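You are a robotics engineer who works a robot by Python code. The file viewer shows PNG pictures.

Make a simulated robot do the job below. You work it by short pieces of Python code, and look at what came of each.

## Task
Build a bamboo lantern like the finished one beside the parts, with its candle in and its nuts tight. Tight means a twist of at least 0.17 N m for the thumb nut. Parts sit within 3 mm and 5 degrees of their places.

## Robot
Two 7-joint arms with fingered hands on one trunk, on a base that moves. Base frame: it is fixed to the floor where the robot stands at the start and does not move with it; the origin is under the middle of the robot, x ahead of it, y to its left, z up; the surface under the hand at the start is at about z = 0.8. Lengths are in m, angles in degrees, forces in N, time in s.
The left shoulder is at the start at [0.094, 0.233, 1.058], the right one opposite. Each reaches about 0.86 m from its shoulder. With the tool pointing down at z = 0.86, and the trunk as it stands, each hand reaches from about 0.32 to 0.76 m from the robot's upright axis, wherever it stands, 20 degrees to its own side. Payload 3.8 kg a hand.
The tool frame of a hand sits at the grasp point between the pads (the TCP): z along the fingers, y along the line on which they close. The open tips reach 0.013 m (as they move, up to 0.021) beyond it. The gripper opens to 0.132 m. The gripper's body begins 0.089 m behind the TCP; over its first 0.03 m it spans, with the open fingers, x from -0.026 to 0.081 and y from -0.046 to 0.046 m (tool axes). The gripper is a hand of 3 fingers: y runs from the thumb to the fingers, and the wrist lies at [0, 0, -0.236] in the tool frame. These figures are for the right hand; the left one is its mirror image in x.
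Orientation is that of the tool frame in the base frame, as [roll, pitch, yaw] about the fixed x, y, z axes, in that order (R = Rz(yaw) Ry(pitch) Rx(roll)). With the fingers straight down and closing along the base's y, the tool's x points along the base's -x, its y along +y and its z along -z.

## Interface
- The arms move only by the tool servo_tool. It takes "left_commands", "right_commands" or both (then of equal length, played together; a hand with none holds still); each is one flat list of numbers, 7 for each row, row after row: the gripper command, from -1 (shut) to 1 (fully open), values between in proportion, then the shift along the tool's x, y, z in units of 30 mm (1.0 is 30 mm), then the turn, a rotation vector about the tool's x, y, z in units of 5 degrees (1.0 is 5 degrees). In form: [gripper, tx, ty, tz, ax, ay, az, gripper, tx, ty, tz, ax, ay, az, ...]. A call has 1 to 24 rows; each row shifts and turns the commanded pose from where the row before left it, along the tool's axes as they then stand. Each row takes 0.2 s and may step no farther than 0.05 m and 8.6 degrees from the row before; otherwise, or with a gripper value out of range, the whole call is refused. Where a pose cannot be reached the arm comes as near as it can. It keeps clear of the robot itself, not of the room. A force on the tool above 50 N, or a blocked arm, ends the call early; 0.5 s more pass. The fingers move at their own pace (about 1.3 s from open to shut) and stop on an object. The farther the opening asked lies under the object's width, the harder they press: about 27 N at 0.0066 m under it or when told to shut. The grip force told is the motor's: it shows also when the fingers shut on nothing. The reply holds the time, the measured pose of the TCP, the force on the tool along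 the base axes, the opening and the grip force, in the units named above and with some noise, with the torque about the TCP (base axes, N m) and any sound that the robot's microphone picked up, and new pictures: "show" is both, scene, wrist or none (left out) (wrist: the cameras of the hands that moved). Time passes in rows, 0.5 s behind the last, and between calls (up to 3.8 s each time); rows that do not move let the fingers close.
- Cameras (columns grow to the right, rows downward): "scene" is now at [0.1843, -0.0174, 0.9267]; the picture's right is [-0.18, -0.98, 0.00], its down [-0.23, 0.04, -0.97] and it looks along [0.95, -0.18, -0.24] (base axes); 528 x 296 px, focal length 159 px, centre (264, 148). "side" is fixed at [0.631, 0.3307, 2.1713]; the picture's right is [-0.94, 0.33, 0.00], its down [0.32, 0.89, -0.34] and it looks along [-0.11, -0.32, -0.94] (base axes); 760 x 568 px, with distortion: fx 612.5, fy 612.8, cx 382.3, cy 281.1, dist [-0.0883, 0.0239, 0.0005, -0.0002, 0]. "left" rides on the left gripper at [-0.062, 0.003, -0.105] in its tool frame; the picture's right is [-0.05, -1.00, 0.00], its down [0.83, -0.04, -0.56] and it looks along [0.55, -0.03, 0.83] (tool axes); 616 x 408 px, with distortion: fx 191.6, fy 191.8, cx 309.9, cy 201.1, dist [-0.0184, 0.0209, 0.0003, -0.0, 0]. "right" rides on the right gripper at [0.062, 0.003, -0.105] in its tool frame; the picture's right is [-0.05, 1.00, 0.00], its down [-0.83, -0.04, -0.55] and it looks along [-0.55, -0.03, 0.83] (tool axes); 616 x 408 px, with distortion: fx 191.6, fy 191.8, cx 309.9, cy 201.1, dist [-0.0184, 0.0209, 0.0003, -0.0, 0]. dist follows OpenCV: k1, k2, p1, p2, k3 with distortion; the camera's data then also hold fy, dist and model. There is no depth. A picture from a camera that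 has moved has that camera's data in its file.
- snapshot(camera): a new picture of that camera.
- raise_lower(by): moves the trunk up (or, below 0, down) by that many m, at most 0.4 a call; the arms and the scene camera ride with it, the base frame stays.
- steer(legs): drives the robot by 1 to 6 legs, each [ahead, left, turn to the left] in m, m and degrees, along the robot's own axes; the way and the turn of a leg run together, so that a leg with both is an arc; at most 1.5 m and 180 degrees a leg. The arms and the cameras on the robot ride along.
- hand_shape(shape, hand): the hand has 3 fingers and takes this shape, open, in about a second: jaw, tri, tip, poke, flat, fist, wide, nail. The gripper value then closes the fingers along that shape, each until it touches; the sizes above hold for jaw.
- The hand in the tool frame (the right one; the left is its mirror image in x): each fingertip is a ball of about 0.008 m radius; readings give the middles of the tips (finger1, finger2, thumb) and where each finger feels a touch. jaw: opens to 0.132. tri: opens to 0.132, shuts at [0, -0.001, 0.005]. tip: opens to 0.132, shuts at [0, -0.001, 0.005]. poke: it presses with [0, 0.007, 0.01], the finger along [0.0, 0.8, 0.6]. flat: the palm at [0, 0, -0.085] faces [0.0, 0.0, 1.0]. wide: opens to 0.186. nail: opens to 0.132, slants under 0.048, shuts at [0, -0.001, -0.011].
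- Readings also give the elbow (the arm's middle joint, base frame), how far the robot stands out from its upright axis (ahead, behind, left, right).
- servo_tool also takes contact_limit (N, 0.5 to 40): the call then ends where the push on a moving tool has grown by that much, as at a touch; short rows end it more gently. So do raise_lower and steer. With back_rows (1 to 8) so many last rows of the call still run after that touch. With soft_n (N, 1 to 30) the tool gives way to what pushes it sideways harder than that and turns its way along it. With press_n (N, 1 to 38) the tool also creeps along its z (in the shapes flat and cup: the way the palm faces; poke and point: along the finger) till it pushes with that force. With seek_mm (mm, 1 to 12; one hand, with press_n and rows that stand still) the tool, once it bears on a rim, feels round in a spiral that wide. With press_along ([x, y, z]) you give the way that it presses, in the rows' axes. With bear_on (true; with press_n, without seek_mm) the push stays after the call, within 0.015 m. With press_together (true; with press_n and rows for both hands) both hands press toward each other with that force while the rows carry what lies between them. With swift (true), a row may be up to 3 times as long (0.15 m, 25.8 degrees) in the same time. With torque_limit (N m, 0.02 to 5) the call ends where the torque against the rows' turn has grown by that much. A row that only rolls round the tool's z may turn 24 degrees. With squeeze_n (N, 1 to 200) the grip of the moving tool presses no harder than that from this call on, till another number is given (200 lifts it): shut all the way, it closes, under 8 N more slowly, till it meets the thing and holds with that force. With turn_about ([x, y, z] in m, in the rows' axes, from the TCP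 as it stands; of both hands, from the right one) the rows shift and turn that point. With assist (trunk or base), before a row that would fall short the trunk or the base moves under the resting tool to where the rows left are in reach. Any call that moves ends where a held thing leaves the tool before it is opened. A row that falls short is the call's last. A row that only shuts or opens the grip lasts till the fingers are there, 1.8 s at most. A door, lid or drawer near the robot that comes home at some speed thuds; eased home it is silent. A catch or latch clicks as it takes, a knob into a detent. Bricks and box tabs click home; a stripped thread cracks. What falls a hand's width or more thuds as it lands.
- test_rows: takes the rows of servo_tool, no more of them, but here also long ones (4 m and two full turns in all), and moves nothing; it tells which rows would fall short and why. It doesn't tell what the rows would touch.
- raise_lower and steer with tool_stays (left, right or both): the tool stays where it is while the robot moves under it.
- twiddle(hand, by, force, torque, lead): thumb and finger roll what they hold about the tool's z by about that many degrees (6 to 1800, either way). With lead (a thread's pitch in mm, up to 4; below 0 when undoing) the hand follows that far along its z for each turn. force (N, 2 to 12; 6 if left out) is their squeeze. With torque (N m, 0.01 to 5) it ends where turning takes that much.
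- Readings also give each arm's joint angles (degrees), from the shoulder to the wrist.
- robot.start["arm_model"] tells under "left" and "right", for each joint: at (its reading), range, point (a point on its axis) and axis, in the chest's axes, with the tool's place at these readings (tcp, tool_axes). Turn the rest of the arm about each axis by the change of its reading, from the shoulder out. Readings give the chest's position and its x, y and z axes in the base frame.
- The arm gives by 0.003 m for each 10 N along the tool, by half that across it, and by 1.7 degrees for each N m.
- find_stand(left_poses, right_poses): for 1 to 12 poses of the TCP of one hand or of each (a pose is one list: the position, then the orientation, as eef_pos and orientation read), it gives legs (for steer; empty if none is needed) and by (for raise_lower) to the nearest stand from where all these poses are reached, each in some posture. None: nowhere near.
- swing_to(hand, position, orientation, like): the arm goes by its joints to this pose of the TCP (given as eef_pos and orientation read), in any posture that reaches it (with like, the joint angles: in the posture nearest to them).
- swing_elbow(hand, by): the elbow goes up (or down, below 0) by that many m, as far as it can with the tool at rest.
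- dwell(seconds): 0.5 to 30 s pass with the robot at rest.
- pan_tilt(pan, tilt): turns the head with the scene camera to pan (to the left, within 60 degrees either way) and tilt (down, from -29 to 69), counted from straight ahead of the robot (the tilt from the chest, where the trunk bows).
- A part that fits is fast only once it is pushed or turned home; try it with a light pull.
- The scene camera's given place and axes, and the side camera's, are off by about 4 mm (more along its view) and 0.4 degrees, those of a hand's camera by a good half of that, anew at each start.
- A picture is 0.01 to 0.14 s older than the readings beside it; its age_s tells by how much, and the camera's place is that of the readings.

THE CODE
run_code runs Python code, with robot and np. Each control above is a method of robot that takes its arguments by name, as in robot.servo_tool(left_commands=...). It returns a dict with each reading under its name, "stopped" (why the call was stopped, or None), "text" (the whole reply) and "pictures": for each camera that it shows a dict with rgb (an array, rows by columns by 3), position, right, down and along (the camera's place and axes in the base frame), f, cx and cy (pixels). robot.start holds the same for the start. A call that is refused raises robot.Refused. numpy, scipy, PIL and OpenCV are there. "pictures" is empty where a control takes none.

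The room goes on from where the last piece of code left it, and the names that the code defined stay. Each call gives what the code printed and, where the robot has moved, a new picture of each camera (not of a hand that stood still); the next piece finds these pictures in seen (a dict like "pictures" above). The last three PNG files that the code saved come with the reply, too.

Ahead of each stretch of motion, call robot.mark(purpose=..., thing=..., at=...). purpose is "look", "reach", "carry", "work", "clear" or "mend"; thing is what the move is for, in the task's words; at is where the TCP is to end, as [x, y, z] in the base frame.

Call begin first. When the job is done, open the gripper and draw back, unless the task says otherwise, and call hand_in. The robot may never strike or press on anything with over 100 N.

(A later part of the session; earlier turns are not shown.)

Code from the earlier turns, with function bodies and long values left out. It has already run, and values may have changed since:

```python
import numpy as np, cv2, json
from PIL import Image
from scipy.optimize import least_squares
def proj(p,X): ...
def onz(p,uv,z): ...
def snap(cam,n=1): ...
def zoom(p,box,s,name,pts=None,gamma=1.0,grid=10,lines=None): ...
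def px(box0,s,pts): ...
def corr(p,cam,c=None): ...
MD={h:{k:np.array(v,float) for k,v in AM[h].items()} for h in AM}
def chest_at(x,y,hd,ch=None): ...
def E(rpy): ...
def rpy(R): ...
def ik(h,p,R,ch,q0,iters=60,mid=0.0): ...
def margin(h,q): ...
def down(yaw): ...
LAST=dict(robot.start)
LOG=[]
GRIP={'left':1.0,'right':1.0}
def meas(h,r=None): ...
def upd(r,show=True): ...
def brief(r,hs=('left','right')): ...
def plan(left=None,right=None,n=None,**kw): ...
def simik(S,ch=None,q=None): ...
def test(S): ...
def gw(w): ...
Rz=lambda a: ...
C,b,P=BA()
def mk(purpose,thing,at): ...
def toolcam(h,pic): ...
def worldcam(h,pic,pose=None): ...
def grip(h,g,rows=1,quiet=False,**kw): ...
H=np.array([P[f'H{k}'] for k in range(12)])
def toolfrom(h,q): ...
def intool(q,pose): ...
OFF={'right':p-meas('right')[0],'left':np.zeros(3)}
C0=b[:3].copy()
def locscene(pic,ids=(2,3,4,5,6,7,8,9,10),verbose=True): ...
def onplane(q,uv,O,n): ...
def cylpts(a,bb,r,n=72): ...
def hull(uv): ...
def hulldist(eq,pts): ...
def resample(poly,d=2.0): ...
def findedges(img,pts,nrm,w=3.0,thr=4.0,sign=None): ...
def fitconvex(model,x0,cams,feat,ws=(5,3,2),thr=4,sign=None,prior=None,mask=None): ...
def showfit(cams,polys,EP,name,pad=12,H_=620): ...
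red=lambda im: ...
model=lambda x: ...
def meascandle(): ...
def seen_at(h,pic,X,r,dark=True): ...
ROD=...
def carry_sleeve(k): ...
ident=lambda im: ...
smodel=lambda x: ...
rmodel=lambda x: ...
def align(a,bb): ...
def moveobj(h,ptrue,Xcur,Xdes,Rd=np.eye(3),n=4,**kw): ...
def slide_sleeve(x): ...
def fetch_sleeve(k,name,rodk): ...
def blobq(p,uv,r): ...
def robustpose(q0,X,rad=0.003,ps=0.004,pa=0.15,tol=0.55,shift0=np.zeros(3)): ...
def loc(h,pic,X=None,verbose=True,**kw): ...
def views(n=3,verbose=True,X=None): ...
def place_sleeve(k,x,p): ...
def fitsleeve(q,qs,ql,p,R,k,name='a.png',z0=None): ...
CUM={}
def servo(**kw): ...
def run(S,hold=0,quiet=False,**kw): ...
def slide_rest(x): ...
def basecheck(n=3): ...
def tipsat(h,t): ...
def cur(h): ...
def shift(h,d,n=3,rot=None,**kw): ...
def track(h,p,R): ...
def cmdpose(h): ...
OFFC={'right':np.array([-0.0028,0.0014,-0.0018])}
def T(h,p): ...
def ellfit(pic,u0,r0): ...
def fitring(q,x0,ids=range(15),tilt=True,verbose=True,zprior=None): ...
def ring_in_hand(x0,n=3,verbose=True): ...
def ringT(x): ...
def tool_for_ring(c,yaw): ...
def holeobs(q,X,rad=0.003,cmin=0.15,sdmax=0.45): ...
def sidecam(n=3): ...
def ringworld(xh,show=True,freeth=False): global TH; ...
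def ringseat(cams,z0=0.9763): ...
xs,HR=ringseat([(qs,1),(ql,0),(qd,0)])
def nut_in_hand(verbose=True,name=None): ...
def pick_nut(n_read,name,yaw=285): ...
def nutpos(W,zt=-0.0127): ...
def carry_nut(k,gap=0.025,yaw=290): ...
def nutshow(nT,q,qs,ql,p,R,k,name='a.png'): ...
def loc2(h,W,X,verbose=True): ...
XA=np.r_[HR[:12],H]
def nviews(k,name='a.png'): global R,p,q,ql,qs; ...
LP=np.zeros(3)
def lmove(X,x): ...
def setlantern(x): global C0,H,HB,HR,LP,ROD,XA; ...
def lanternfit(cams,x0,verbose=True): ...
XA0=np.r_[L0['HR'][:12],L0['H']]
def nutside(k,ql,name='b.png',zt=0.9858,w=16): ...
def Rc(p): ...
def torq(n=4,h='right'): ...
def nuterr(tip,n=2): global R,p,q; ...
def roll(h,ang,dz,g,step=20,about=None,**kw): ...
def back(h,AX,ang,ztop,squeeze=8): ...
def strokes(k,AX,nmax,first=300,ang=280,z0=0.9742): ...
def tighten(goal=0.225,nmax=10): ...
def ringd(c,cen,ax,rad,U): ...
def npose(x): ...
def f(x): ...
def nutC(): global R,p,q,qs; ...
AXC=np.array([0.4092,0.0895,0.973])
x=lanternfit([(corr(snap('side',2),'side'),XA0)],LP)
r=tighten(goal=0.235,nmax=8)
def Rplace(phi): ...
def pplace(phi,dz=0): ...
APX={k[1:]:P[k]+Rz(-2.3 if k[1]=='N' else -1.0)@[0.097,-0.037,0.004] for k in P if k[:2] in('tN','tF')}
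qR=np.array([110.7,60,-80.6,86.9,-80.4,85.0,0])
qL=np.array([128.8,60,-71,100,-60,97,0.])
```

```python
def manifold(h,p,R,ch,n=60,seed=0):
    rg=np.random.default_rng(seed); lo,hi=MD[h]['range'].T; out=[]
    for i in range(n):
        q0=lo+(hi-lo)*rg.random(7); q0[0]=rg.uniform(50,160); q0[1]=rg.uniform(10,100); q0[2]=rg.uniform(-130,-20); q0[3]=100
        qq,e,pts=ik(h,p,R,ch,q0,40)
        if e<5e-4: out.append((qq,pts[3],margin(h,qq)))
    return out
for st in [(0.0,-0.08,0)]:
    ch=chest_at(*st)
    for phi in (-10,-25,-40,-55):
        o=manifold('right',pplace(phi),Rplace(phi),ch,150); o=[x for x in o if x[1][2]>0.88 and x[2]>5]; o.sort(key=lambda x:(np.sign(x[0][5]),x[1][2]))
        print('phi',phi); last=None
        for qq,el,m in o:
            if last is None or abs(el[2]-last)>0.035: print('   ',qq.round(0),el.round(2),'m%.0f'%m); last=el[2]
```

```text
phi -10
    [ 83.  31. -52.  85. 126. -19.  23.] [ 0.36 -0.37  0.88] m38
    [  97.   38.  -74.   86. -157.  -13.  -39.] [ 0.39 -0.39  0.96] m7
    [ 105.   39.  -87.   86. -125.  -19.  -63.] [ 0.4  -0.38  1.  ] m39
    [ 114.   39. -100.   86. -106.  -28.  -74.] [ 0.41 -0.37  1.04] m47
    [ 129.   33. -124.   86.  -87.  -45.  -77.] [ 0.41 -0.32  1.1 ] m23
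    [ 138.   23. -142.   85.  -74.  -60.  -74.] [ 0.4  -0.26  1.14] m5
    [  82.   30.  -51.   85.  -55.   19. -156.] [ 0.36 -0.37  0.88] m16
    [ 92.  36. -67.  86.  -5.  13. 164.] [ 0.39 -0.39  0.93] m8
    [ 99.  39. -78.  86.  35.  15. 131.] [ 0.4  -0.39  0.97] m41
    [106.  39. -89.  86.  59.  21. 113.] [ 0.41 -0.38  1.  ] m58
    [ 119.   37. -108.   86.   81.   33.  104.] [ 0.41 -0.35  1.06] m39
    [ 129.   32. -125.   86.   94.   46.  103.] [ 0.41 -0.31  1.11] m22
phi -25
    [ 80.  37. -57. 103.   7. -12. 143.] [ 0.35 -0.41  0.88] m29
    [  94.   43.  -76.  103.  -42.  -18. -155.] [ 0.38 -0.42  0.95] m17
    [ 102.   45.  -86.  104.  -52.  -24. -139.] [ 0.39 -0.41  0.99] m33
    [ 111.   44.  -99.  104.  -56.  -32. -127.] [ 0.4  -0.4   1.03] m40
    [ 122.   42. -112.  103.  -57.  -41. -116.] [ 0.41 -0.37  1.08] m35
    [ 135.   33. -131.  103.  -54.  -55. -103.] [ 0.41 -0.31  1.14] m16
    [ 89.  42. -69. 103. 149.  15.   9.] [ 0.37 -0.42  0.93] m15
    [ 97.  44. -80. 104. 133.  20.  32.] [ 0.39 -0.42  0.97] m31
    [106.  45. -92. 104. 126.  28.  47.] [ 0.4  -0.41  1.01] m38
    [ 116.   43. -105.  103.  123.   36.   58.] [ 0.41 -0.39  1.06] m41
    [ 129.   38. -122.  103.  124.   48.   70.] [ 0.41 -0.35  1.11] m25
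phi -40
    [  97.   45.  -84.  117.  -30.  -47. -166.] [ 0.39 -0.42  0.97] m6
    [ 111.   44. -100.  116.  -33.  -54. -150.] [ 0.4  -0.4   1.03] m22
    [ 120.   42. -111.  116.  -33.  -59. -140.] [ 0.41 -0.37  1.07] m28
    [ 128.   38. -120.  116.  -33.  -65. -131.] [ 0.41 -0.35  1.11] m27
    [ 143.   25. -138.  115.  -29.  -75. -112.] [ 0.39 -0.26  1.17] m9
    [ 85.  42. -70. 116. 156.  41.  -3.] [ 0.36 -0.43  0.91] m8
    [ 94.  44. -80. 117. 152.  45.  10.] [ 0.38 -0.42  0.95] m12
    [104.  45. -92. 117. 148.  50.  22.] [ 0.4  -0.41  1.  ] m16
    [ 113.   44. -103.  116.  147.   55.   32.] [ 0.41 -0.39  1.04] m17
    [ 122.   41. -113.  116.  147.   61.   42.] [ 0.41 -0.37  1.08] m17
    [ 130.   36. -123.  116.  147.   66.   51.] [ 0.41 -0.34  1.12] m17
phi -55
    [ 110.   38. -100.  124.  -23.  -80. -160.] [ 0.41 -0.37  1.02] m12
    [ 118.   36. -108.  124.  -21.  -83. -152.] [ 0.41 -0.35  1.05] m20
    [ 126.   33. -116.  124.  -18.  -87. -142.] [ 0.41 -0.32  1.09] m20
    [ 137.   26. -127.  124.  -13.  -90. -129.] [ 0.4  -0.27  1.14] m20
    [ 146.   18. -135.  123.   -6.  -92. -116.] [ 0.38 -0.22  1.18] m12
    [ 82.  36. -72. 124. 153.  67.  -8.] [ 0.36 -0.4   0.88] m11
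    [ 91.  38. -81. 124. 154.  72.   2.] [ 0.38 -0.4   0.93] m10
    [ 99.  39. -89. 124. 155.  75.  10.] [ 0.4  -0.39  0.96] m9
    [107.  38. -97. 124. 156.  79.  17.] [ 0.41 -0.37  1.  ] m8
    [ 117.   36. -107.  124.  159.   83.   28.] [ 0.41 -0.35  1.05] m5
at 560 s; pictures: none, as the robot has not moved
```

```python
seen_w=set()
for r_ in LOG:
    for h in ('right','left'):
        if r_.get(h+'_shape') in('jaw','tri','tip') and h+'_fingertips' in r_:
            key=(h,r_[h+'_shape'],round(r_[h+'_gripper_width'],3),str(r_.get(h+'_touch'))[:12] if r_[h+'_gripper_width']<0.03 else '')
            if key[:3] in seen_w: continue
            seen_w.add(key[:3]); print(h,r_[h+'_shape'],r_[h+'_gripper_width'],r_[h+'_finger_force'],r_[h+'_fingertips'],r_.get(h+'_touch'))
t=robot.test_rows(right_commands=[-1,0,0,-0.5,0,0,0]); print({k:v for k,v in t.items() if k!='pictures'})
```

```text
right jaw 0.132 0.1 [[0.0118, 0.0732, 0.005], [-0.0117, 0.0741, 0.0046], [-0.0006, -0.0752, 0.0042]] None
left jaw 0.132 0.1 [[-0.0123, 0.0735, 0.005], [0.0118, 0.0738, 0.0046], [0.0001, -0.0753, 0.0038]] None
right jaw 0.0952 0.0 [[0.0126, 0.0559, 0.0046], [-0.0113, 0.056, 0.0053], [0.0005, -0.0574, 0.0038]] None
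right jaw 0.0886 0.1 [[0.0121, 0.0518, 0.0054], [-0.0122, 0.0519, 0.0055], [-0.0004, -0.0538, 0.0039]] None
right jaw 0.0619 15.0 [[0.0109, 0.0369, 0.0049], [-0.012, 0.0381, 0.005], [0.0, -0.0423, 0.0038]] [[0.0091, 0.0311, 0.0049], [-0.0109, 0.0338, 0.0046], [-0.0008, -0.0365, 0.004]]
right jaw 0.026 0.0 [[0.0117, 0.0202, 0.0046], [-0.0127, 0.0204, 0.005], [0.0002, -0.0225, 0.0033]] None
right jaw 0.1238 0.1 [[0.0121, 0.0696, 0.0056], [-0.012, 0.07, 0.0049], [0.0001, -0.0723, 0.0043]] None
right jaw 0.1252 0.1 [[0.0121, 0.0696, 0.0056], [-0.012, 0.07, 0.0049], [0.0001, -0.0723, 0.0043]] None
right jaw 0.0681 0.2 [[0.0116, 0.041, 0.0046], [-0.0124, 0.0422, 0.0047], [-0.0002, -0.0421, 0.0039]] [[0.0098, 0.0349, 0.0063], [-0.0105, 0.0354, 0.0069], None]
right jaw 0.0687 0.1 [[0.0116, 0.041, 0.0046], [-0.0123, 0.0424, 0.0058], [0.0001, -0.0432, 0.004]] [[0.0096, 0.0348, 0.0051], None, None]
right jaw 0.0819 0.1 [[0.0124, 0.0491, 0.0064], [-0.0116, 0.0491, 0.0058], [-0.0001, -0.05, 0.0045]] None
right jaw 0.0756 0.0 [[0.0125, 0.0454, 0.0041], [-0.0118, 0.0464, 0.0059], [-0.0005, -0.047, 0.0037]] None
right jaw 0.052 17.7 [[0.013, 0.0302, 0.0052], [-0.012, 0.033, 0.0051], [0.0003, -0.0376, 0.0042]] [[0.0076, 0.0242, 0.0049], [-0.0108, 0.0264, 0.0044], [-0.0013, -0.0299, 0.0042]]
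right jaw 0.0495 20.3 [[0.0114, 0.0294, 0.0046], [-0.0116, 0.0315, 0.0047], [0.0009, -0.0349, 0.0045]] [[0.0092, 0.0253, 0.0052], [-0.0109, 0.0263, 0.005], [-0.0003, -0.0298, 0.0041]]
right jaw 0.0494 20.7 [[0.0114, 0.0294, 0.0046], [-0.0119, 0.0311, 0.0048], [0.0001, -0.0365, 0.0043]] [[0.0093, 0.0249, 0.0054], [-0.0106, 0.0266, 0.0047], [-0.0007, -0.0293, 0.0036]]
right jaw 0.0746 0.1 [[0.0114, 0.0449, 0.0048], [-0.012, 0.0447, 0.0043], [0.0002, -0.0471, 0.0042]] None
right jaw 0.0343 0.0 [[0.012, 0.0253, 0.0044], [-0.0122, 0.0261, 0.0049], [-0.0002, -0.026, 0.004]] None
right jaw 0.0253 0.1 [[0.0115, 0.0208, 0.0063], [-0.0116, 0.0212, 0.0057], [0.0003, -0.0225, 0.0035]] None
right jaw 0.0032 4.9 [[0.0116, 0.0071, 0.0049], [-0.0115, 0.0123, 0.0065], [0.0, -0.0131, 0.0037]] [[0.0061, 0.0031, 0.0048], [-0.0078, 0.0069, 0.0056], [-0.001, -0.0058, 0.0042]]
right jaw 0.0036 5.1 [[0.0116, 0.0071, 0.0049], [-0.0115, 0.0123, 0.0065], [0.0, -0.0131, 0.0037]] [[0.0058, 0.0039, 0.0049], [-0.0077, 0.0073, 0.0059], [-0.0012, -0.0063, 0.005]]
right jaw 0.0047 4.8 [[0.0118, 0.0076, 0.0051], [-0.012, 0.0109, 0.0047], [-0.0005, -0.0117, 0.0041]] [[0.0062, 0.0056, 0.0046], [-0.0077, 0.0074, 0.005], [-0.0004, -0.0047, 0.0043]]
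right jaw 0.0286 0.1 [[0.0115, 0.0233, 0.0048], [-0.0119, 0.0238, 0.0057], [0.0001, -0.0244, 0.0042]] None
right jaw 0.0068 4.7 [[0.0114, 0.0064, 0.004], [-0.0114, 0.012, 0.0051], [0.0, -0.0128, 0.0034]] [[0.0045, 0.0029, 0.0038], [-0.0082, 0.0062, 0.0058], [-0.0012, -0.006, 0.0041]]
right jaw 0.0058 4.9 [[0.0123, 0.0073, 0.005], [-0.0114, 0.012, 0.0051], [0.0001, -0.0123, 0.0037]] [[0.0047, 0.0039, 0.0053], [-0.0078, 0.0071, 0.0046], [-0.0014, -0.0058, 0.0046]]
right jaw 0.0226 0.1 [[0.0124, 0.0183, 0.0052], [-0.0113, 0.0185, 0.0049], [0.0003, -0.0199, 0.0038]] None
right jaw 0.0307 0.1 [[0.0119, 0.0221, 0.0051], [-0.0119, 0.0226, 0.0058], [-0.0002, -0.0241, 0.0044]] None
right jaw 0.0272 0.1 [[0.0121, 0.021, 0.0055], [-0.0116, 0.022, 0.0058], [0.0006, -0.0222, 0.0038]] None
right jaw 0.0297 0.0 [[0.0122, 0.0222, 0.0052], [-0.0126, 0.0231, 0.0052], [0.0004, -0.0241, 0.0034]] None
left jaw 0.0004 1.7 [[-0.0112, 0.0036, 0.0066], [0.0122, 0.0032, 0.0067], [0.0007, -0.0105, 0.0044]] None
{'stopped': None, 'text': 'every row is in reach\nright fingertips at the last pose, as now bent (base frame): [[0.426, 0.091, 0.998], [0.413, 0.07, 0.998], [0.397, 0.103, 0.999]]', 'every row is in reach': '', 'right fingertips at the last pose, as now bent (base frame)': [[0.426, 0.091, 0.998], [0.413, 0.07, 0.998], [0.397, 0.103, 0.999]]}
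at 562 s; pictures: scene, side
```

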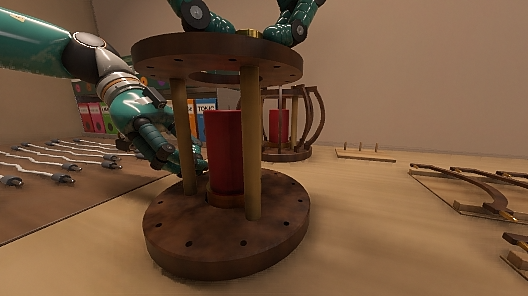

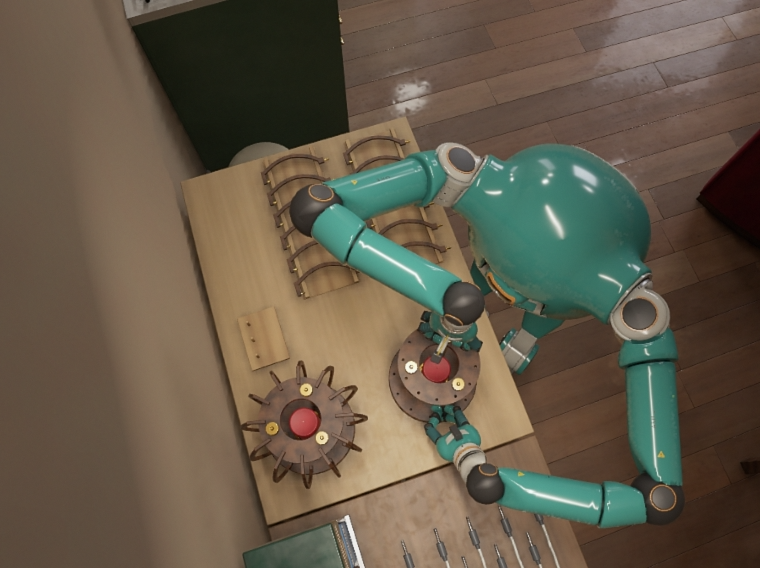

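```python
x=lanternfit([(corr(snap('side',3),'side'),XA0)],LP); setlantern(x); print(C0)
ST=np.array([0.0,-0.08,0.0]); b=np.array(LAST['robot x, y, heading'])
def presteer(p,R):
    Rr=Rz(b[2]-ST[2]); return Rr@(np.array(p)-[ST[0],ST[1],0])+[b[0],b[1],0],Rr@R
thL=1.19+LP[2]+120-90+21; print('left yaw',thL)
pl1,Rl1=presteer(T('left',np.r_[C0[:2],1.035]),down(thL)); pr1,Rr1=presteer(np.r_[APX['N0'][:2],1.04],down(-2.3)); print(pl1,rpy(Rl1),pr1,rpy(Rr1))
CUM.clear(); pl,Rl,_=cur('left'); pr,Rr,_=cur('right'); print(pl,pr)
GRIP['right']=gw(0.030)
S=plan(left=[(pl+[0,0.025,0.03],Rl,-1),([0.43,0.32,0.95],E([180,-15,-150]),-1),(pl1,Rl1,-1)],right=[(pr+[0,0,0.05],Rr),(pr1,Rr1)],step=0.03,ang=16,blend=0.025)
GRIP['right']=-1
print(len(S['left'])); t=test(S); simik(S)
for yaw in (thL,thL+150,thL+300):
    qq,e,pts=ik('left',np.r_[C0[:2],0.972],down(yaw),chest_at(*ST),np.r_[qL[:6],-160+yaw-thL],80,0.2); print(yaw,e,qq.round(0))
```

```text
lantern [-22.07  17.28 -11.46] [12] med res 0.06
[0.443  0.1313 0.8235]
left yaw 40.73016342149221
[0.3795 0.3562 1.0352] [-180.        0.       70.6302] [0.4871 0.0476 1.04  ] [180.    0.   27.6]
[0.4644 0.2083 0.8333] [0.4094 0.0911 0.972 ]
17
  test: every row is in reach
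left fingertips at the last pose, as now bent (base frame): [[0.369, 0.348, 1.037], [0.383, 0.369, 1.033], [0.382, 0.356, 1.035]]
right fingertips at the last pose, as now bent (base frame): [[0.503, 0.042, 1.051], [0.484, 0.027, 1.051], [0.479, 0.063, 1.052]]
  sim left 17 rows; err 0.0 margin 6.8 q [ 130.   80.  -67.  109.  -64.  106. -165.] elbow [0.131 0.493 1.176]
  sim right 17 rows; err 0.0 margin 17.1 q [142.  67. -73. 116. -56.  98.  -3.] elbow [ 0.584 -0.229  1.219]
40.73016342149221 6.880810024551644e-17 [ 123.   80.  -67.  115.  -69.  100. -163.]
190.7301634214922 1.1096272751577138e-16 [132.  82. -78. 115. -67.  95. -15.]
340.7301634214922 1.779313770593258e-16 [135.  82. -82. 115. -66.  94. 134.]
at 566 s; pictures: scene, side
```

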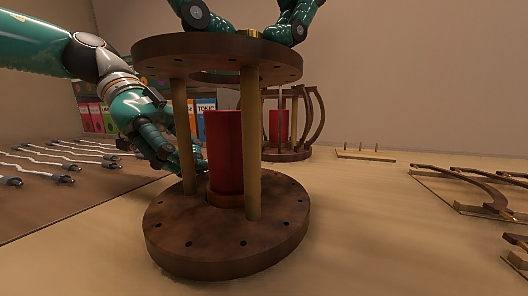

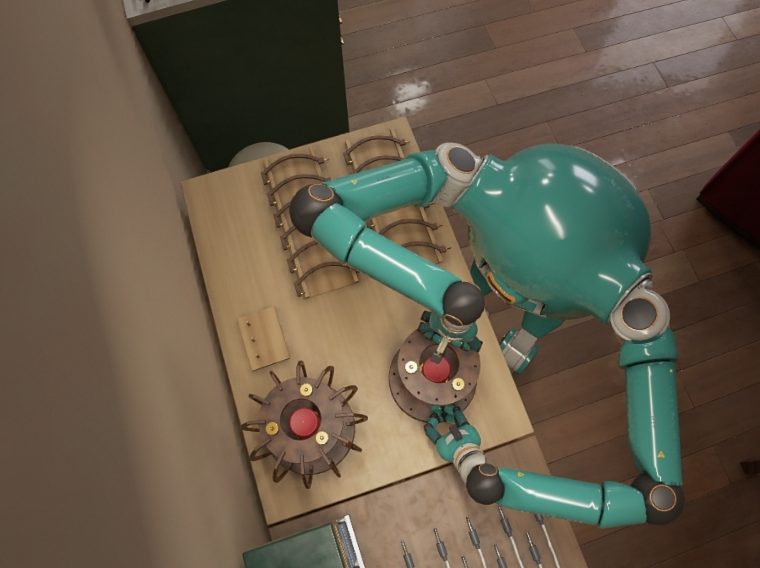

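```python
mk('clear','third thumb nut and lantern base',pr1)
r=grip('right',gw(0.030),1,quiet=True)
r=run(S,swift=True)
Sd=snap('side',3); cs=corr(Sd,'side'); print([onz(cs,[698,188],z)[0].round(2) for z in (0,0.45,0.9)])
x=lanternfit([(cs,XA0)],LP); setlantern(x)
zoom(cs,(375,310,495,430),7,'a.png',proj(cs,np.r_[XA,[ROD[k] for k in 'ABC']]),0.8,20)
```

```text
t 572.6 stopped: None
  left [0.38, 0.3557, 1.0361] [-180.0, 0.0, 70.5] F [-0.1, 0.0, 0.0] T [-0.02, 0.01, -0.01] w 0.0004 g 27.3 q [128.5, 78.9, -64.2, 109.1, -64.1, 107.5, -164.4]
  right [0.4866, 0.0472, 1.0397] [-179.9, 0.1, 27.6] F [0.7, 0.5, -0.1] T [0.01, 0.0, 0.02] w 0.0289 g 0.2 q [141.6, 67.0, -72.4, 116.1, -56.3, 98.3, -3.3]
  | left joints allow a turn about the tool's z of: [10.0, -340.0]
  | right joints allow a turn about the tool's z of: [180.0, -170.0]
[array([-0.97, -0.34,  0.  ]), array([-0.64, -0.2 ,  0.45]), array([-0.31, -0.06,  0.9 ])]
lantern [-22.08  17.3  -11.53] [17] med res 0.12
at 573 s; pictures: scene, right, left, side, a.png
```

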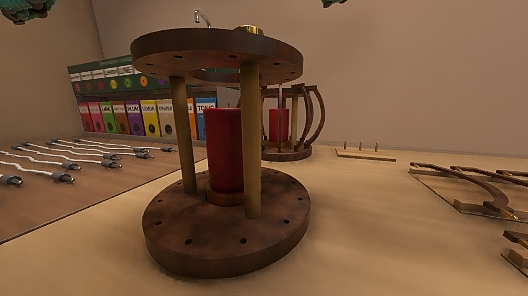

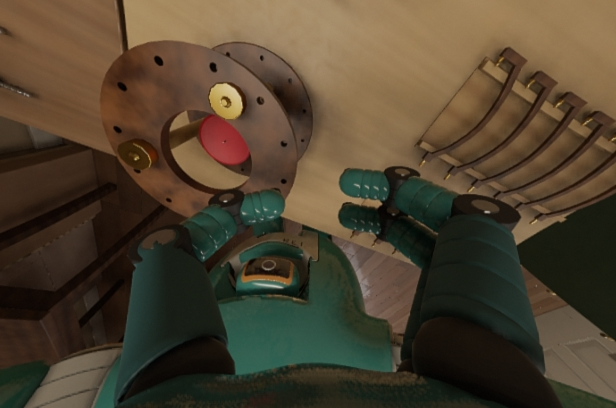

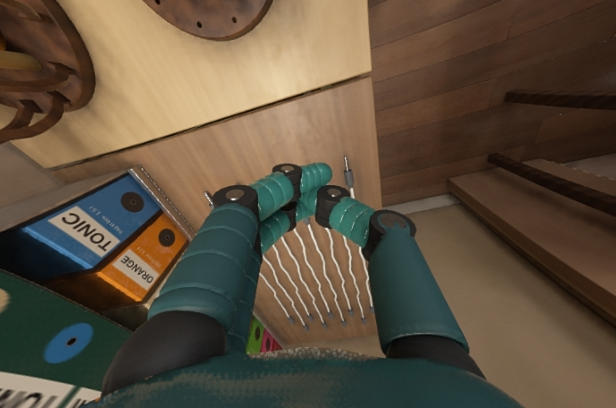

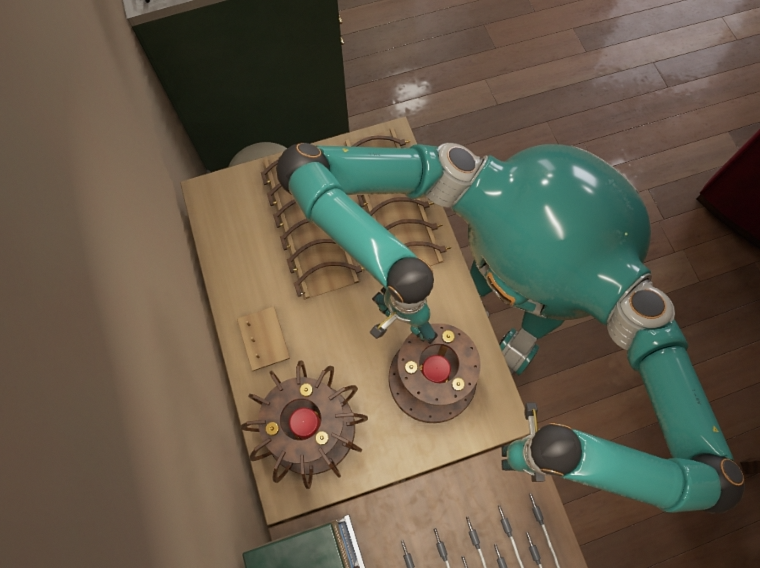

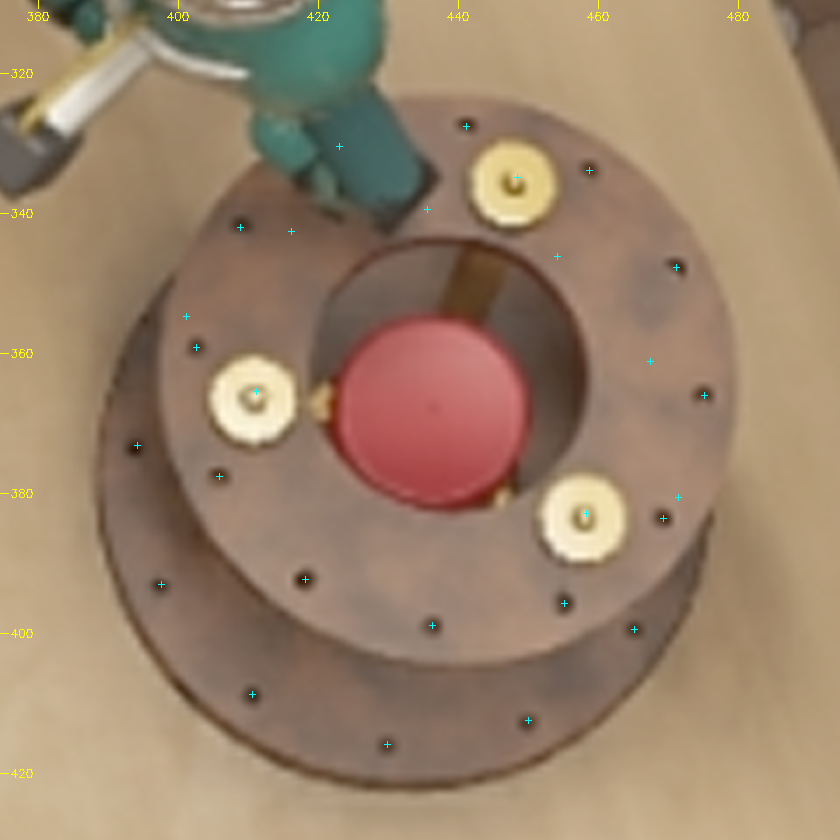

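```python
mk('reach','first rib (and the top ring, to turn the lantern)',np.r_[APX['N0'][:2],1.04])
r=upd(robot.hand_shape(shape='jaw',hand='right'),False); GRIP['right']=1.0
b=np.array(LAST['robot x, y, heading']); w=np.radians(ST[2]-b[2]); d=(Rz(-b[2])@np.r_[ST[:2]-b[:2],0])[:2]
V=np.array([[np.sin(w),-(1-np.cos(w))],[1-np.cos(w),np.sin(w)]])/w; v=np.linalg.solve(V,d); print(v,np.degrees(w))
r=upd(robot.steer(legs=[[float(v[0]),float(v[1]),float(np.degrees(w))]])); CUM.clear(); print(r['robot x, y, heading'],r['chest position'])
Sd=snap('side',2); x=lanternfit([(corr(Sd,'side'),XA0)],LP)
WL=snap('left',3); zoom(WL,(0,0,616,408),2,'a.png',proj(worldcam('left',WL),XA),0.7,50)
```

```text
[-0.1058 -0.0023] -29.9
t 576.1 stopped: None
  left [0.446, 0.1363, 1.0357] [-180.0, -0.1, 40.8] F [0.1, 0.1, 0.5] T [-0.01, 0.0, 0.03] w 0.0004 g 27.0 q [128.5, 78.9, -64.2, 109.1, -64.1, 107.5, -164.4]
  right [0.3855, -0.1847, 1.0406] [-180.0, 0.1, -2.2] F [0.0, -0.7, -0.9] T [0.01, 0.02, -0.01] w 0.131 g 0.1 q [141.6, 67.1, -72.4, 116.1, -56.2, 98.3, -3.3]
[0.0011, -0.0776, 0.4] [0.0499, -0.0798, 1.0526]
lantern [-22.05  17.36 -11.49] [14] med res 0.16
at 577 s; pictures: scene, right, left, side, a.png
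```

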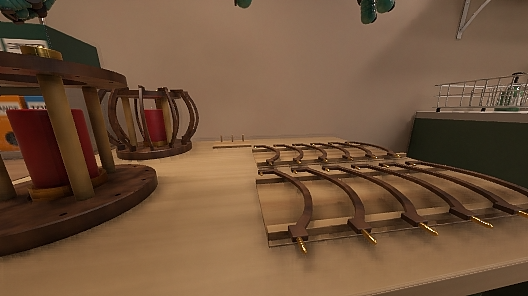

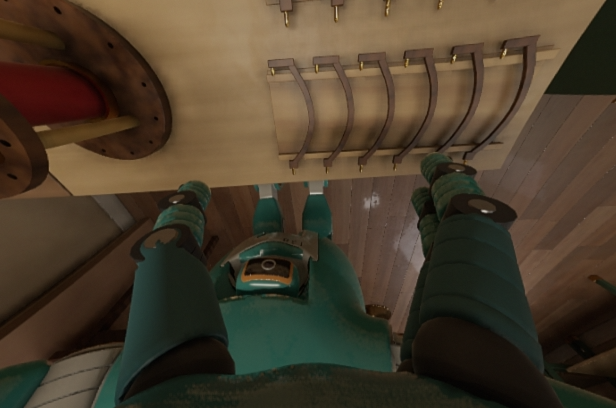

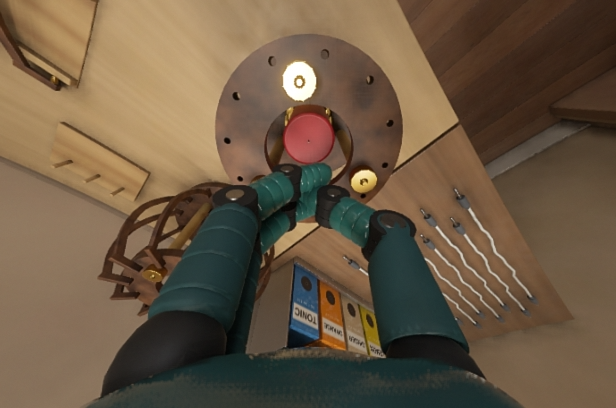

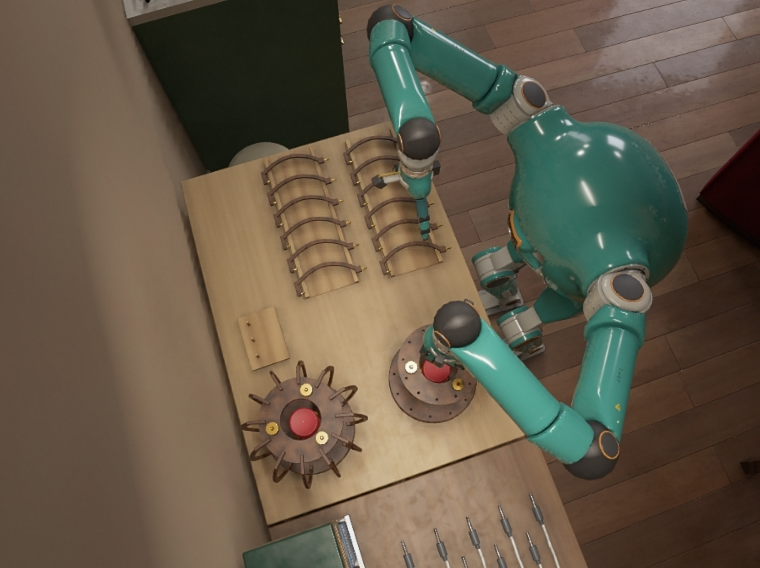

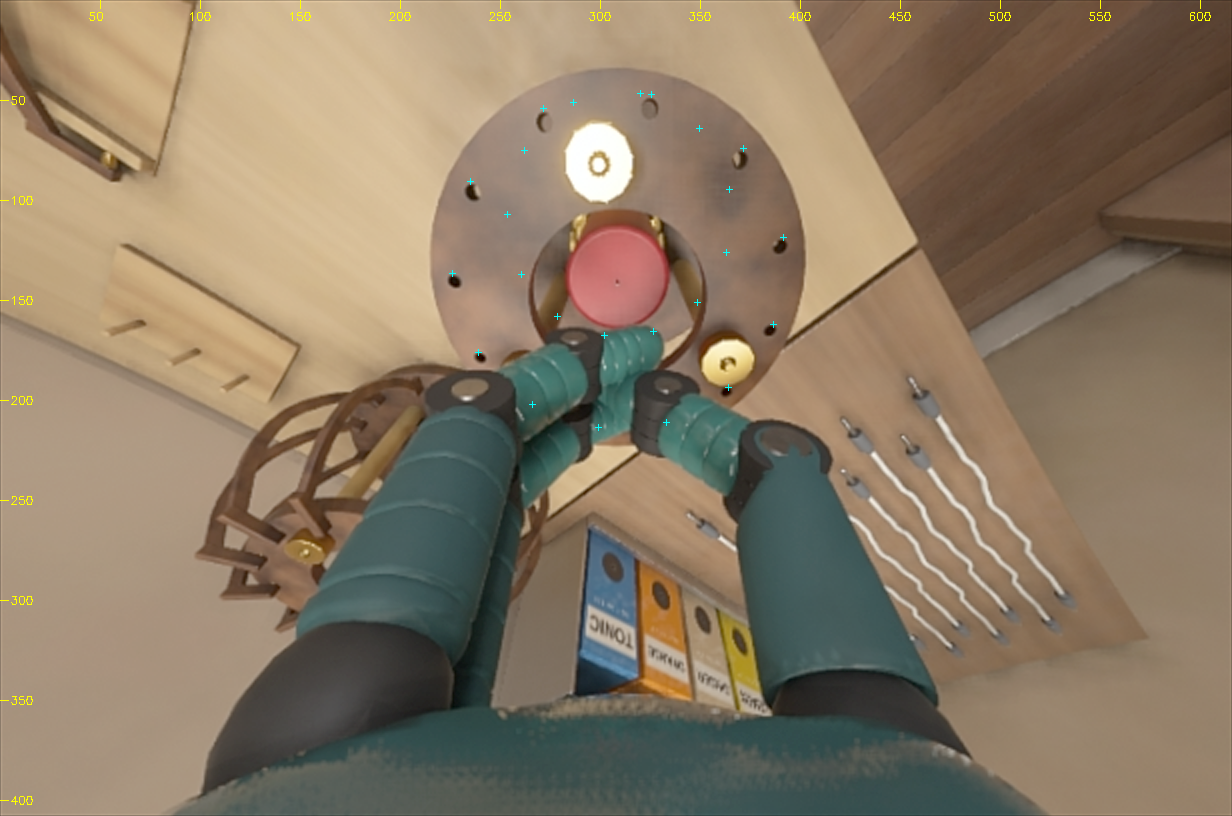

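```python
OFF['left']=np.array([-0.0035,-0.0035,-0.0002])
ql,pl,Rl=loc2('left',WL,HR[:12]); OFF['left']=pl-meas('left')[0]; ql,pl,Rl=loc2('left',WL,HR[:12]); track('left',pl,Rl)
W=snap('right',3); qq=worldcam('right',W); OFF['right']=OFF['left'].copy(); qq['position']=qq['position']+OFF['right']
tips=np.array([P['tN%d'%i] for i in range(6)]+[P['tF%d'%i] for i in range(6)])
zoom(W,(60,0,560,190),3,'a.png',proj(qq,np.r_[tips,H]),0.7,20)
q,p,R=loc2('right',W,H); track('right',p,R)
```

```text
left true-read [-2.9 -2.4  1.3] [ 0.01 -0.03 -0.01] [ 0  1  2  3  4  6  7 11] [0.08 0.37 0.21 0.04 0.05 0.05 0.1  0.17]
  left true-read [-2.9 -2.4  1.4] [ 0.   -0.02 -0.01] [ 0  1  2  3  4  6  7 11] [0.08 0.38 0.21 0.05 0.05 0.05 0.09 0.17]
  true-cmd mm [-2.   -1.95  1.12] [ 0.01 -0.04  0.01]
  right true-read [-3.9 -2.7  0.3] [-0.03  0.06 -0.2 ] [ 5  6  7  8  9 10 11] [0.47 0.3  0.11 0.15 0.15 0.07 0.06]
  true-cmd mm [-3.37 -1.47  0.92] [-0.11  0.1  -0.15]
at 581 s; pictures: scene, side, a.png
```

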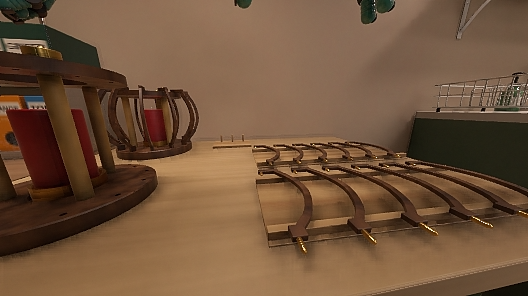

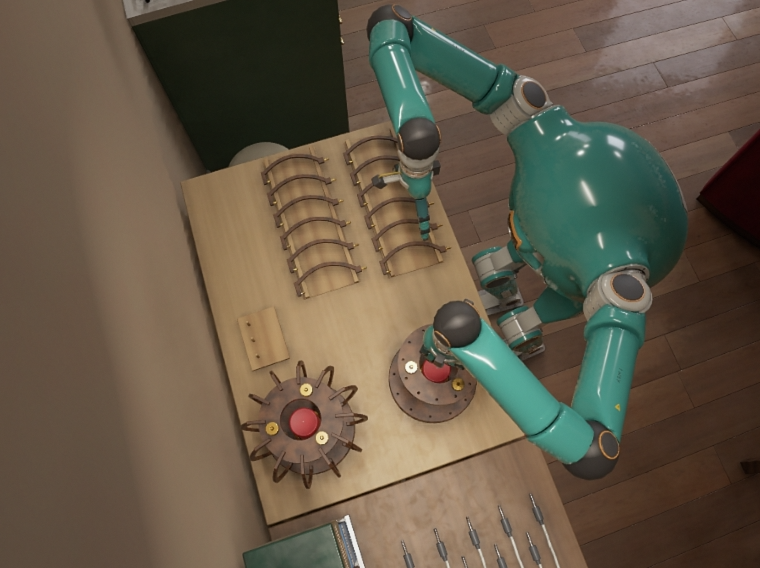

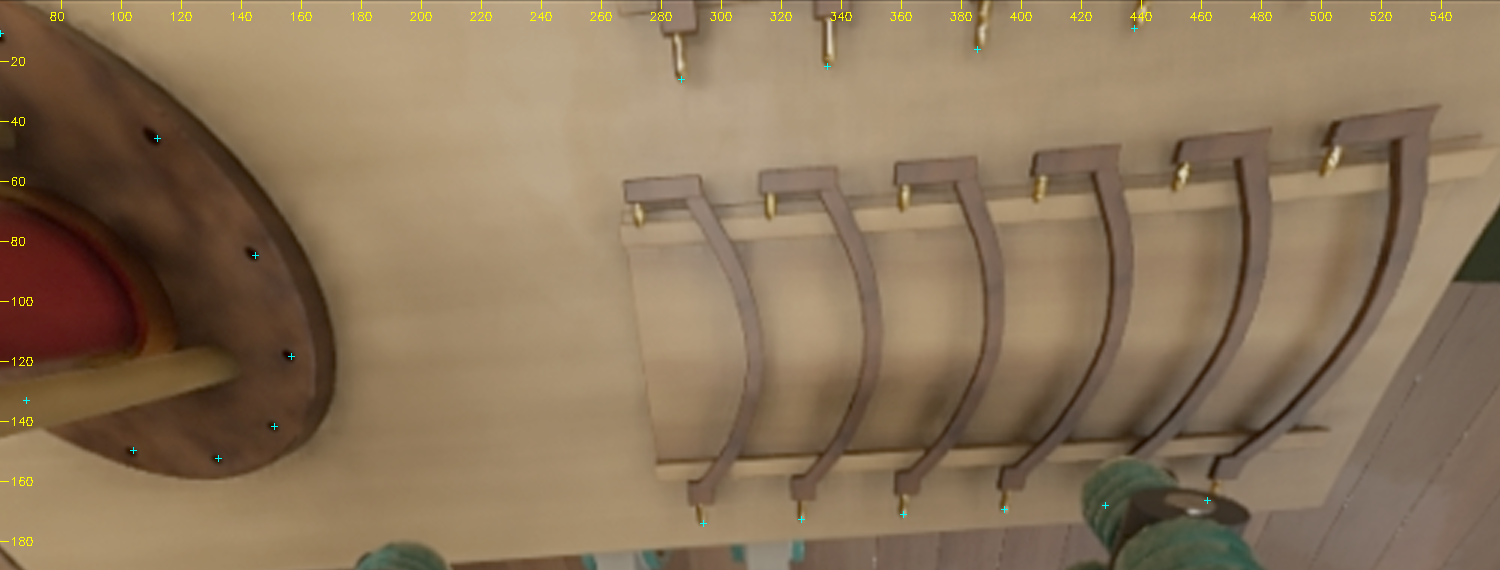

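```python
OFFC['left']=np.array([-0.0025,-0.002,0.0008]); OFFC['right']=np.array([-0.003,-0.0016,0.0007]); OFF['right']=np.array([-0.0034,-0.0024,0.0003])
GRIP['left']=-1; GRIP['right']=1.0
mk('reach','first rib; top ring (to hold and turn the lantern)',T('right',APX['N0']))
S=plan(left=[(T('left',np.r_[C0[:2],1.015]),down(thL),gw(0.020)),(T('left',np.r_[C0[:2],0.984]),down(thL),gw(0.020))],
       right=[(T('right',APX['N0']+[0,0,0.09]),down(-2.3),gw(0.028)),(T('right',APX['N0']+[0,0,0.032]),down(-2.3),gw(0.028))],step=0.03); t=test(S)
assert 'every row is in reach' in t['text']
r=run(S,hold=2); print(r['left_fingertips'],r['right_fingertips'])
WL=snap('left',3); ql,pl,Rl=loc2('left',WL,HR[:12]); print('left - centre',((pl-C0)*1e3).round(1)); track('left',pl,Rl)
zoom(WL,(150,60,470,300),4,'a.png',None,0.7,20)
W=snap('right',4); zoom(W,(190,20,400,280),4,'b.png',None,0.8,20)
```

```text
test: every row is in reach
left fingertips at the last pose, as now bent (base frame): [[0.434, 0.129, 0.982], [0.454, 0.142, 0.98], [0.446, 0.133, 0.983]]
right fingertips at the last pose, as now bent (base frame): [[0.396, -0.26, 0.848], [0.372, -0.259, 0.848], [0.39, -0.111, 0.849]]
t 583.6 stopped: None
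  left [0.4451, 0.1324, 0.9824] [179.9, -0.1, 40.8] F [0.3, 0.1, 0.4] T [-0.02, -0.02, -0.02] w 0.0196 g 0.0 q [122.1, 79.9, -65.1, 114.8, -68.4, 101.2, -163.3]
  right [0.3869, -0.1885, 0.8515] [-180.0, 0.1, -2.2] F [1.0, 0.0, 0.4] T [-0.02, -0.03, -0.02] w 0.0258 g 0.0 q [123.3, 65.1, -83.9, 129.7, -80.6, 80.2, 3.1]
  | left_mean force: [-0.04, 0.11, -0.14]
  | right_mean force: [0.12, 0.22, -0.2]
  | left joints allow a turn about the tool's z of: [10.0, -340.0]
  | right joints allow a turn about the tool's z of: [170.0, -170.0]
[[-0.0113, 0.0178, 0.0046], [0.012, 0.0185, 0.0049], [-0.0005, -0.0195, 0.004]] [[0.0119, 0.0174, 0.0044], [-0.012, 0.0173, 0.0039], [-0.0002, -0.0202, 0.0021]]
  left true-read [-1.6 -1.3  1. ] [ 0.07 -0.03 -0.03] [ 0  1  2  3  4  5  6  9 10] [0.12 0.13 0.68 0.17 0.16 0.08 0.08 0.18 0.07]
left - centre [  0.5  -0.2 159.9]
  true-cmd mm [-2.03 -2.21  0.2 ] [ 0.06 -0.17  0.04]
at 584 s; pictures: scene, right, left, side, a.png, b.png
```

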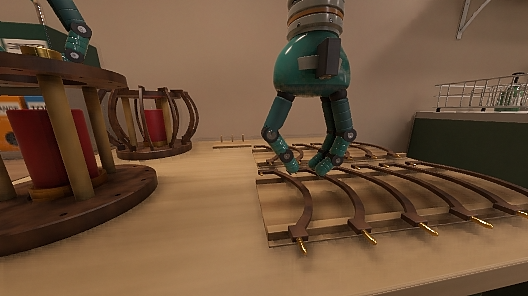

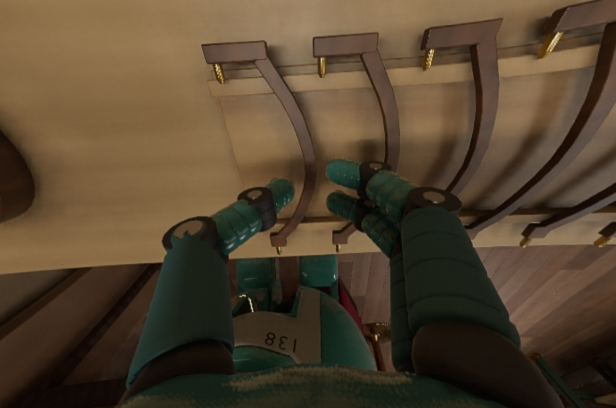

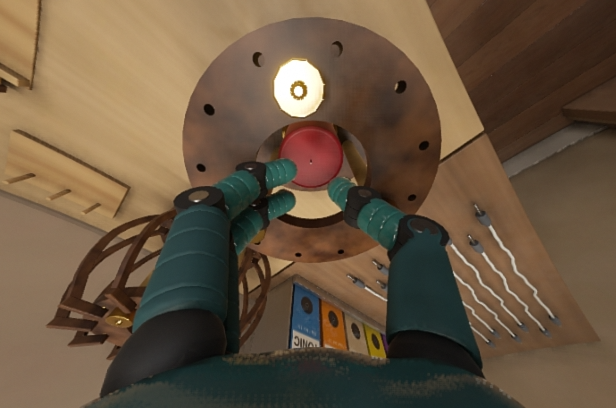

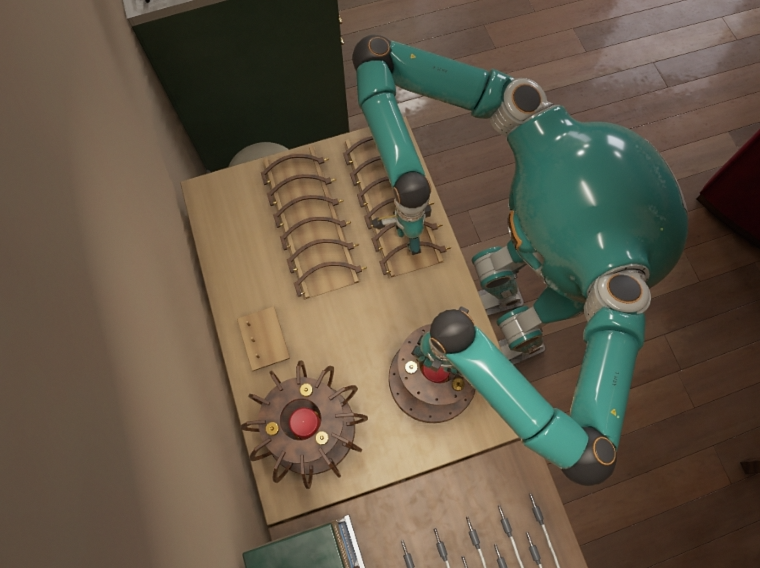

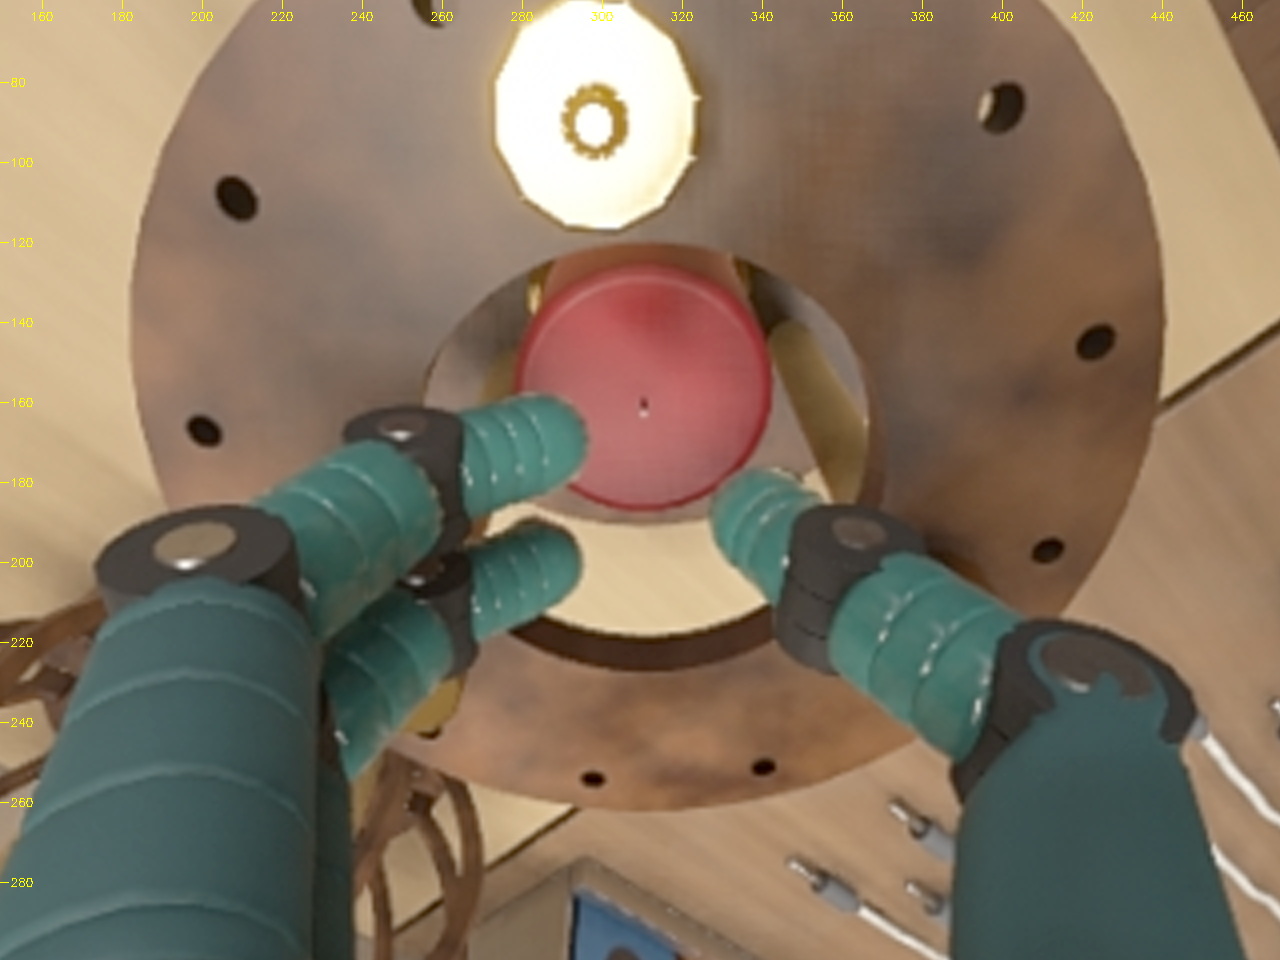

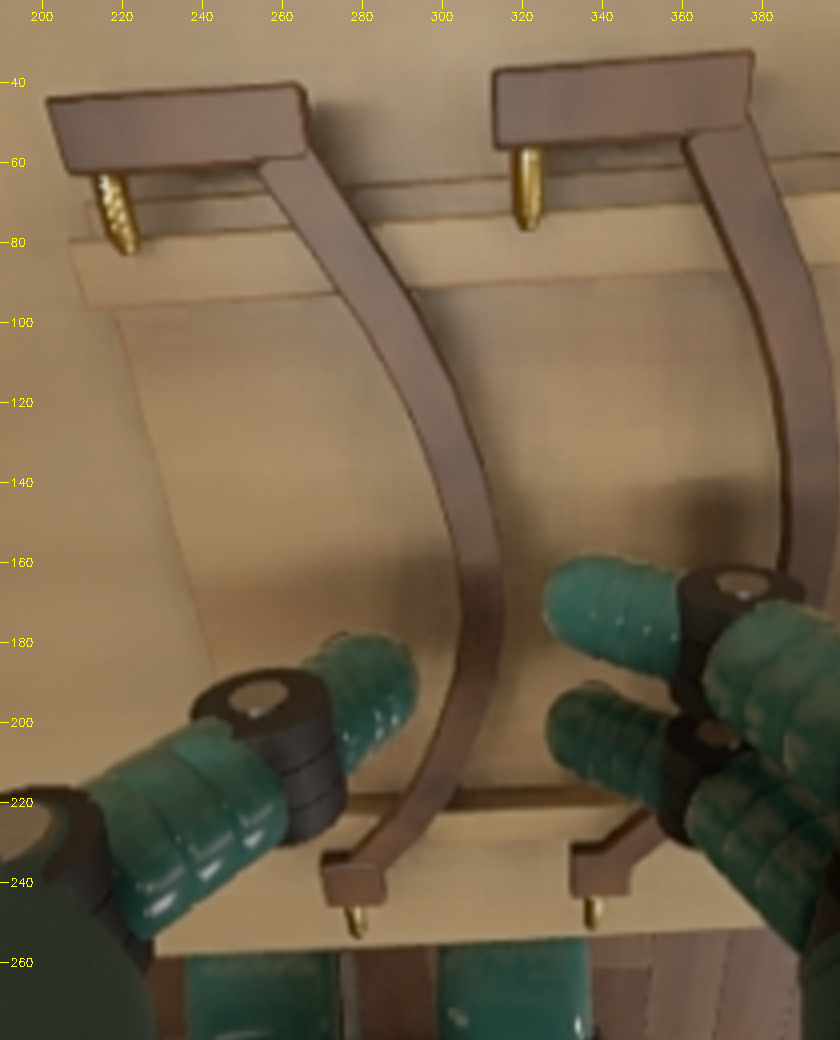

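```python
tl=toolcam('left',WL); tr=toolcam('right',W)
def circfit(U):
    U=np.array(U,float); s=least_squares(lambda x:np.linalg.norm(U-x[:2],axis=1)-x[2],np.r_[U.mean(0),10]); return s.x
cl=[circfit(px((150,60),4,u)) for u in ([(530,394),(565,403),(587,438),(572,472),(545,488)],[(530,520),(565,532),(581,562),(570,590),(545,606)],[(765,467),(735,480),(712,512),(720,548),(795,477)])]
print(np.round(cl,1)); print((onz(tl,[c[:2] for c in cl],0.0047)*1e3).round(1),LAST['left_fingertips'])
cr=[circfit(px((190,20),4,u)) for u in ([(600,554),(565,565),(544,600),(560,635),(590,652)],[(590,686),(560,700),(546,732),(560,765),(590,785)],[(365,633),(400,645),(417,680),(408,715),(335,642)])]
print(np.round(cr,1)); print((onz(tr,[c[:2] for c in cr],0.0047)*1e3).round(1),LAST['right_fingertips'])
qq=worldcam('right',W); qq['position']=qq['position']+OFF['right']
W_N0=(W,qq,meas('right'))
def rib_frame(key):
    Rw=Rz(-2.3 if key[0]=='N' else -1.0)@np.array([[1,0,0],[0,-1,0],[0,0,-1.0]]).T   # columns u, o, -n  (= tool axes at the pick)
    return P['t'+key].copy(),Rw
def ribrect(c,t0,Rw,zoff,s=7,name='a.png',lines=None,box=(-8,183,-28,50)):
    uu=np.arange(box[0],box[1],1/s); oo=np.arange(box[2],box[3],1/s); U,O=np.meshgrid(uu,oo)
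    X=t0+np.c_[U.ravel(),O.ravel(),np.full(U.size,zoff)]*1e-3@Rw.T; uv=proj(c,X).astype(np.float32)
    im=cv2.remap(c['rgb'],uv[:,0].reshape(U.shape),uv[:,1].reshape(U.shape),cv2.INTER_CUBIC); im=np.ascontiguousarray((255*(im/255.)**0.75).astype(np.uint8))
    for u in range(0,181,10): cv2.line(im,(int((u-box[0])*s),0),(int((u-box[0])*s),10),(255,255,0),1); cv2.putText(im,str(u),(int((u-box[0])*s)-10,22),0,0.4,(255,255,0),1)
    for o in range(-20,50,10): cv2.line(im,(0,int((o-box[2])*s)),(10,int((o-box[2])*s)),(255,255,0),1); cv2.putText(im,str(o),(12,int((o-box[2])*s)+4),0,0.4,(255,255,0),1)
    for L in (lines or []): cv2.polylines(im,[np.round((np.array(L)[:,:2]-[box[0],box[2]])*s).astype(np.int32)],False,(0,255,0),1,cv2.LINE_AA)
    if name: Image.fromarray(im).save(name)
    return im
t0,Rw=rib_frame('N0'); ribrect(qq,t0,Rw,-3.0,8,'a.png'); t1,Rw=rib_frame('N1'); ribrect(qq,t1,Rw,-3.0,8,'b.png')
```

```text
[[284.2 169.8  11.8]
 [283.7 200.5  10.9]
 [341.1 190.   13.4]]
[[ -9.8  16.8   4.7]
 [ 13.4  17.6   4.7]
 [  2.8 -21.1   4.7]] [[-0.0113, 0.0178, 0.0046], [0.012, 0.0185, 0.0049], [-0.0005, -0.0195, 0.004]]
[[338.2 170.3  12.2]
 [338.8 203.3  12.5]
 [281.  190.8  13.1]]
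[[ 10.1  16.4   4.7]
 [-14.3  17.5   4.7]
 [ -2.5 -20.5   4.7]] [[0.0119, 0.0174, 0.0044], [-0.012, 0.0173, 0.0039], [-0.0002, -0.0202, 0.0021]]
at 584 s; pictures: a.png, b.png
```

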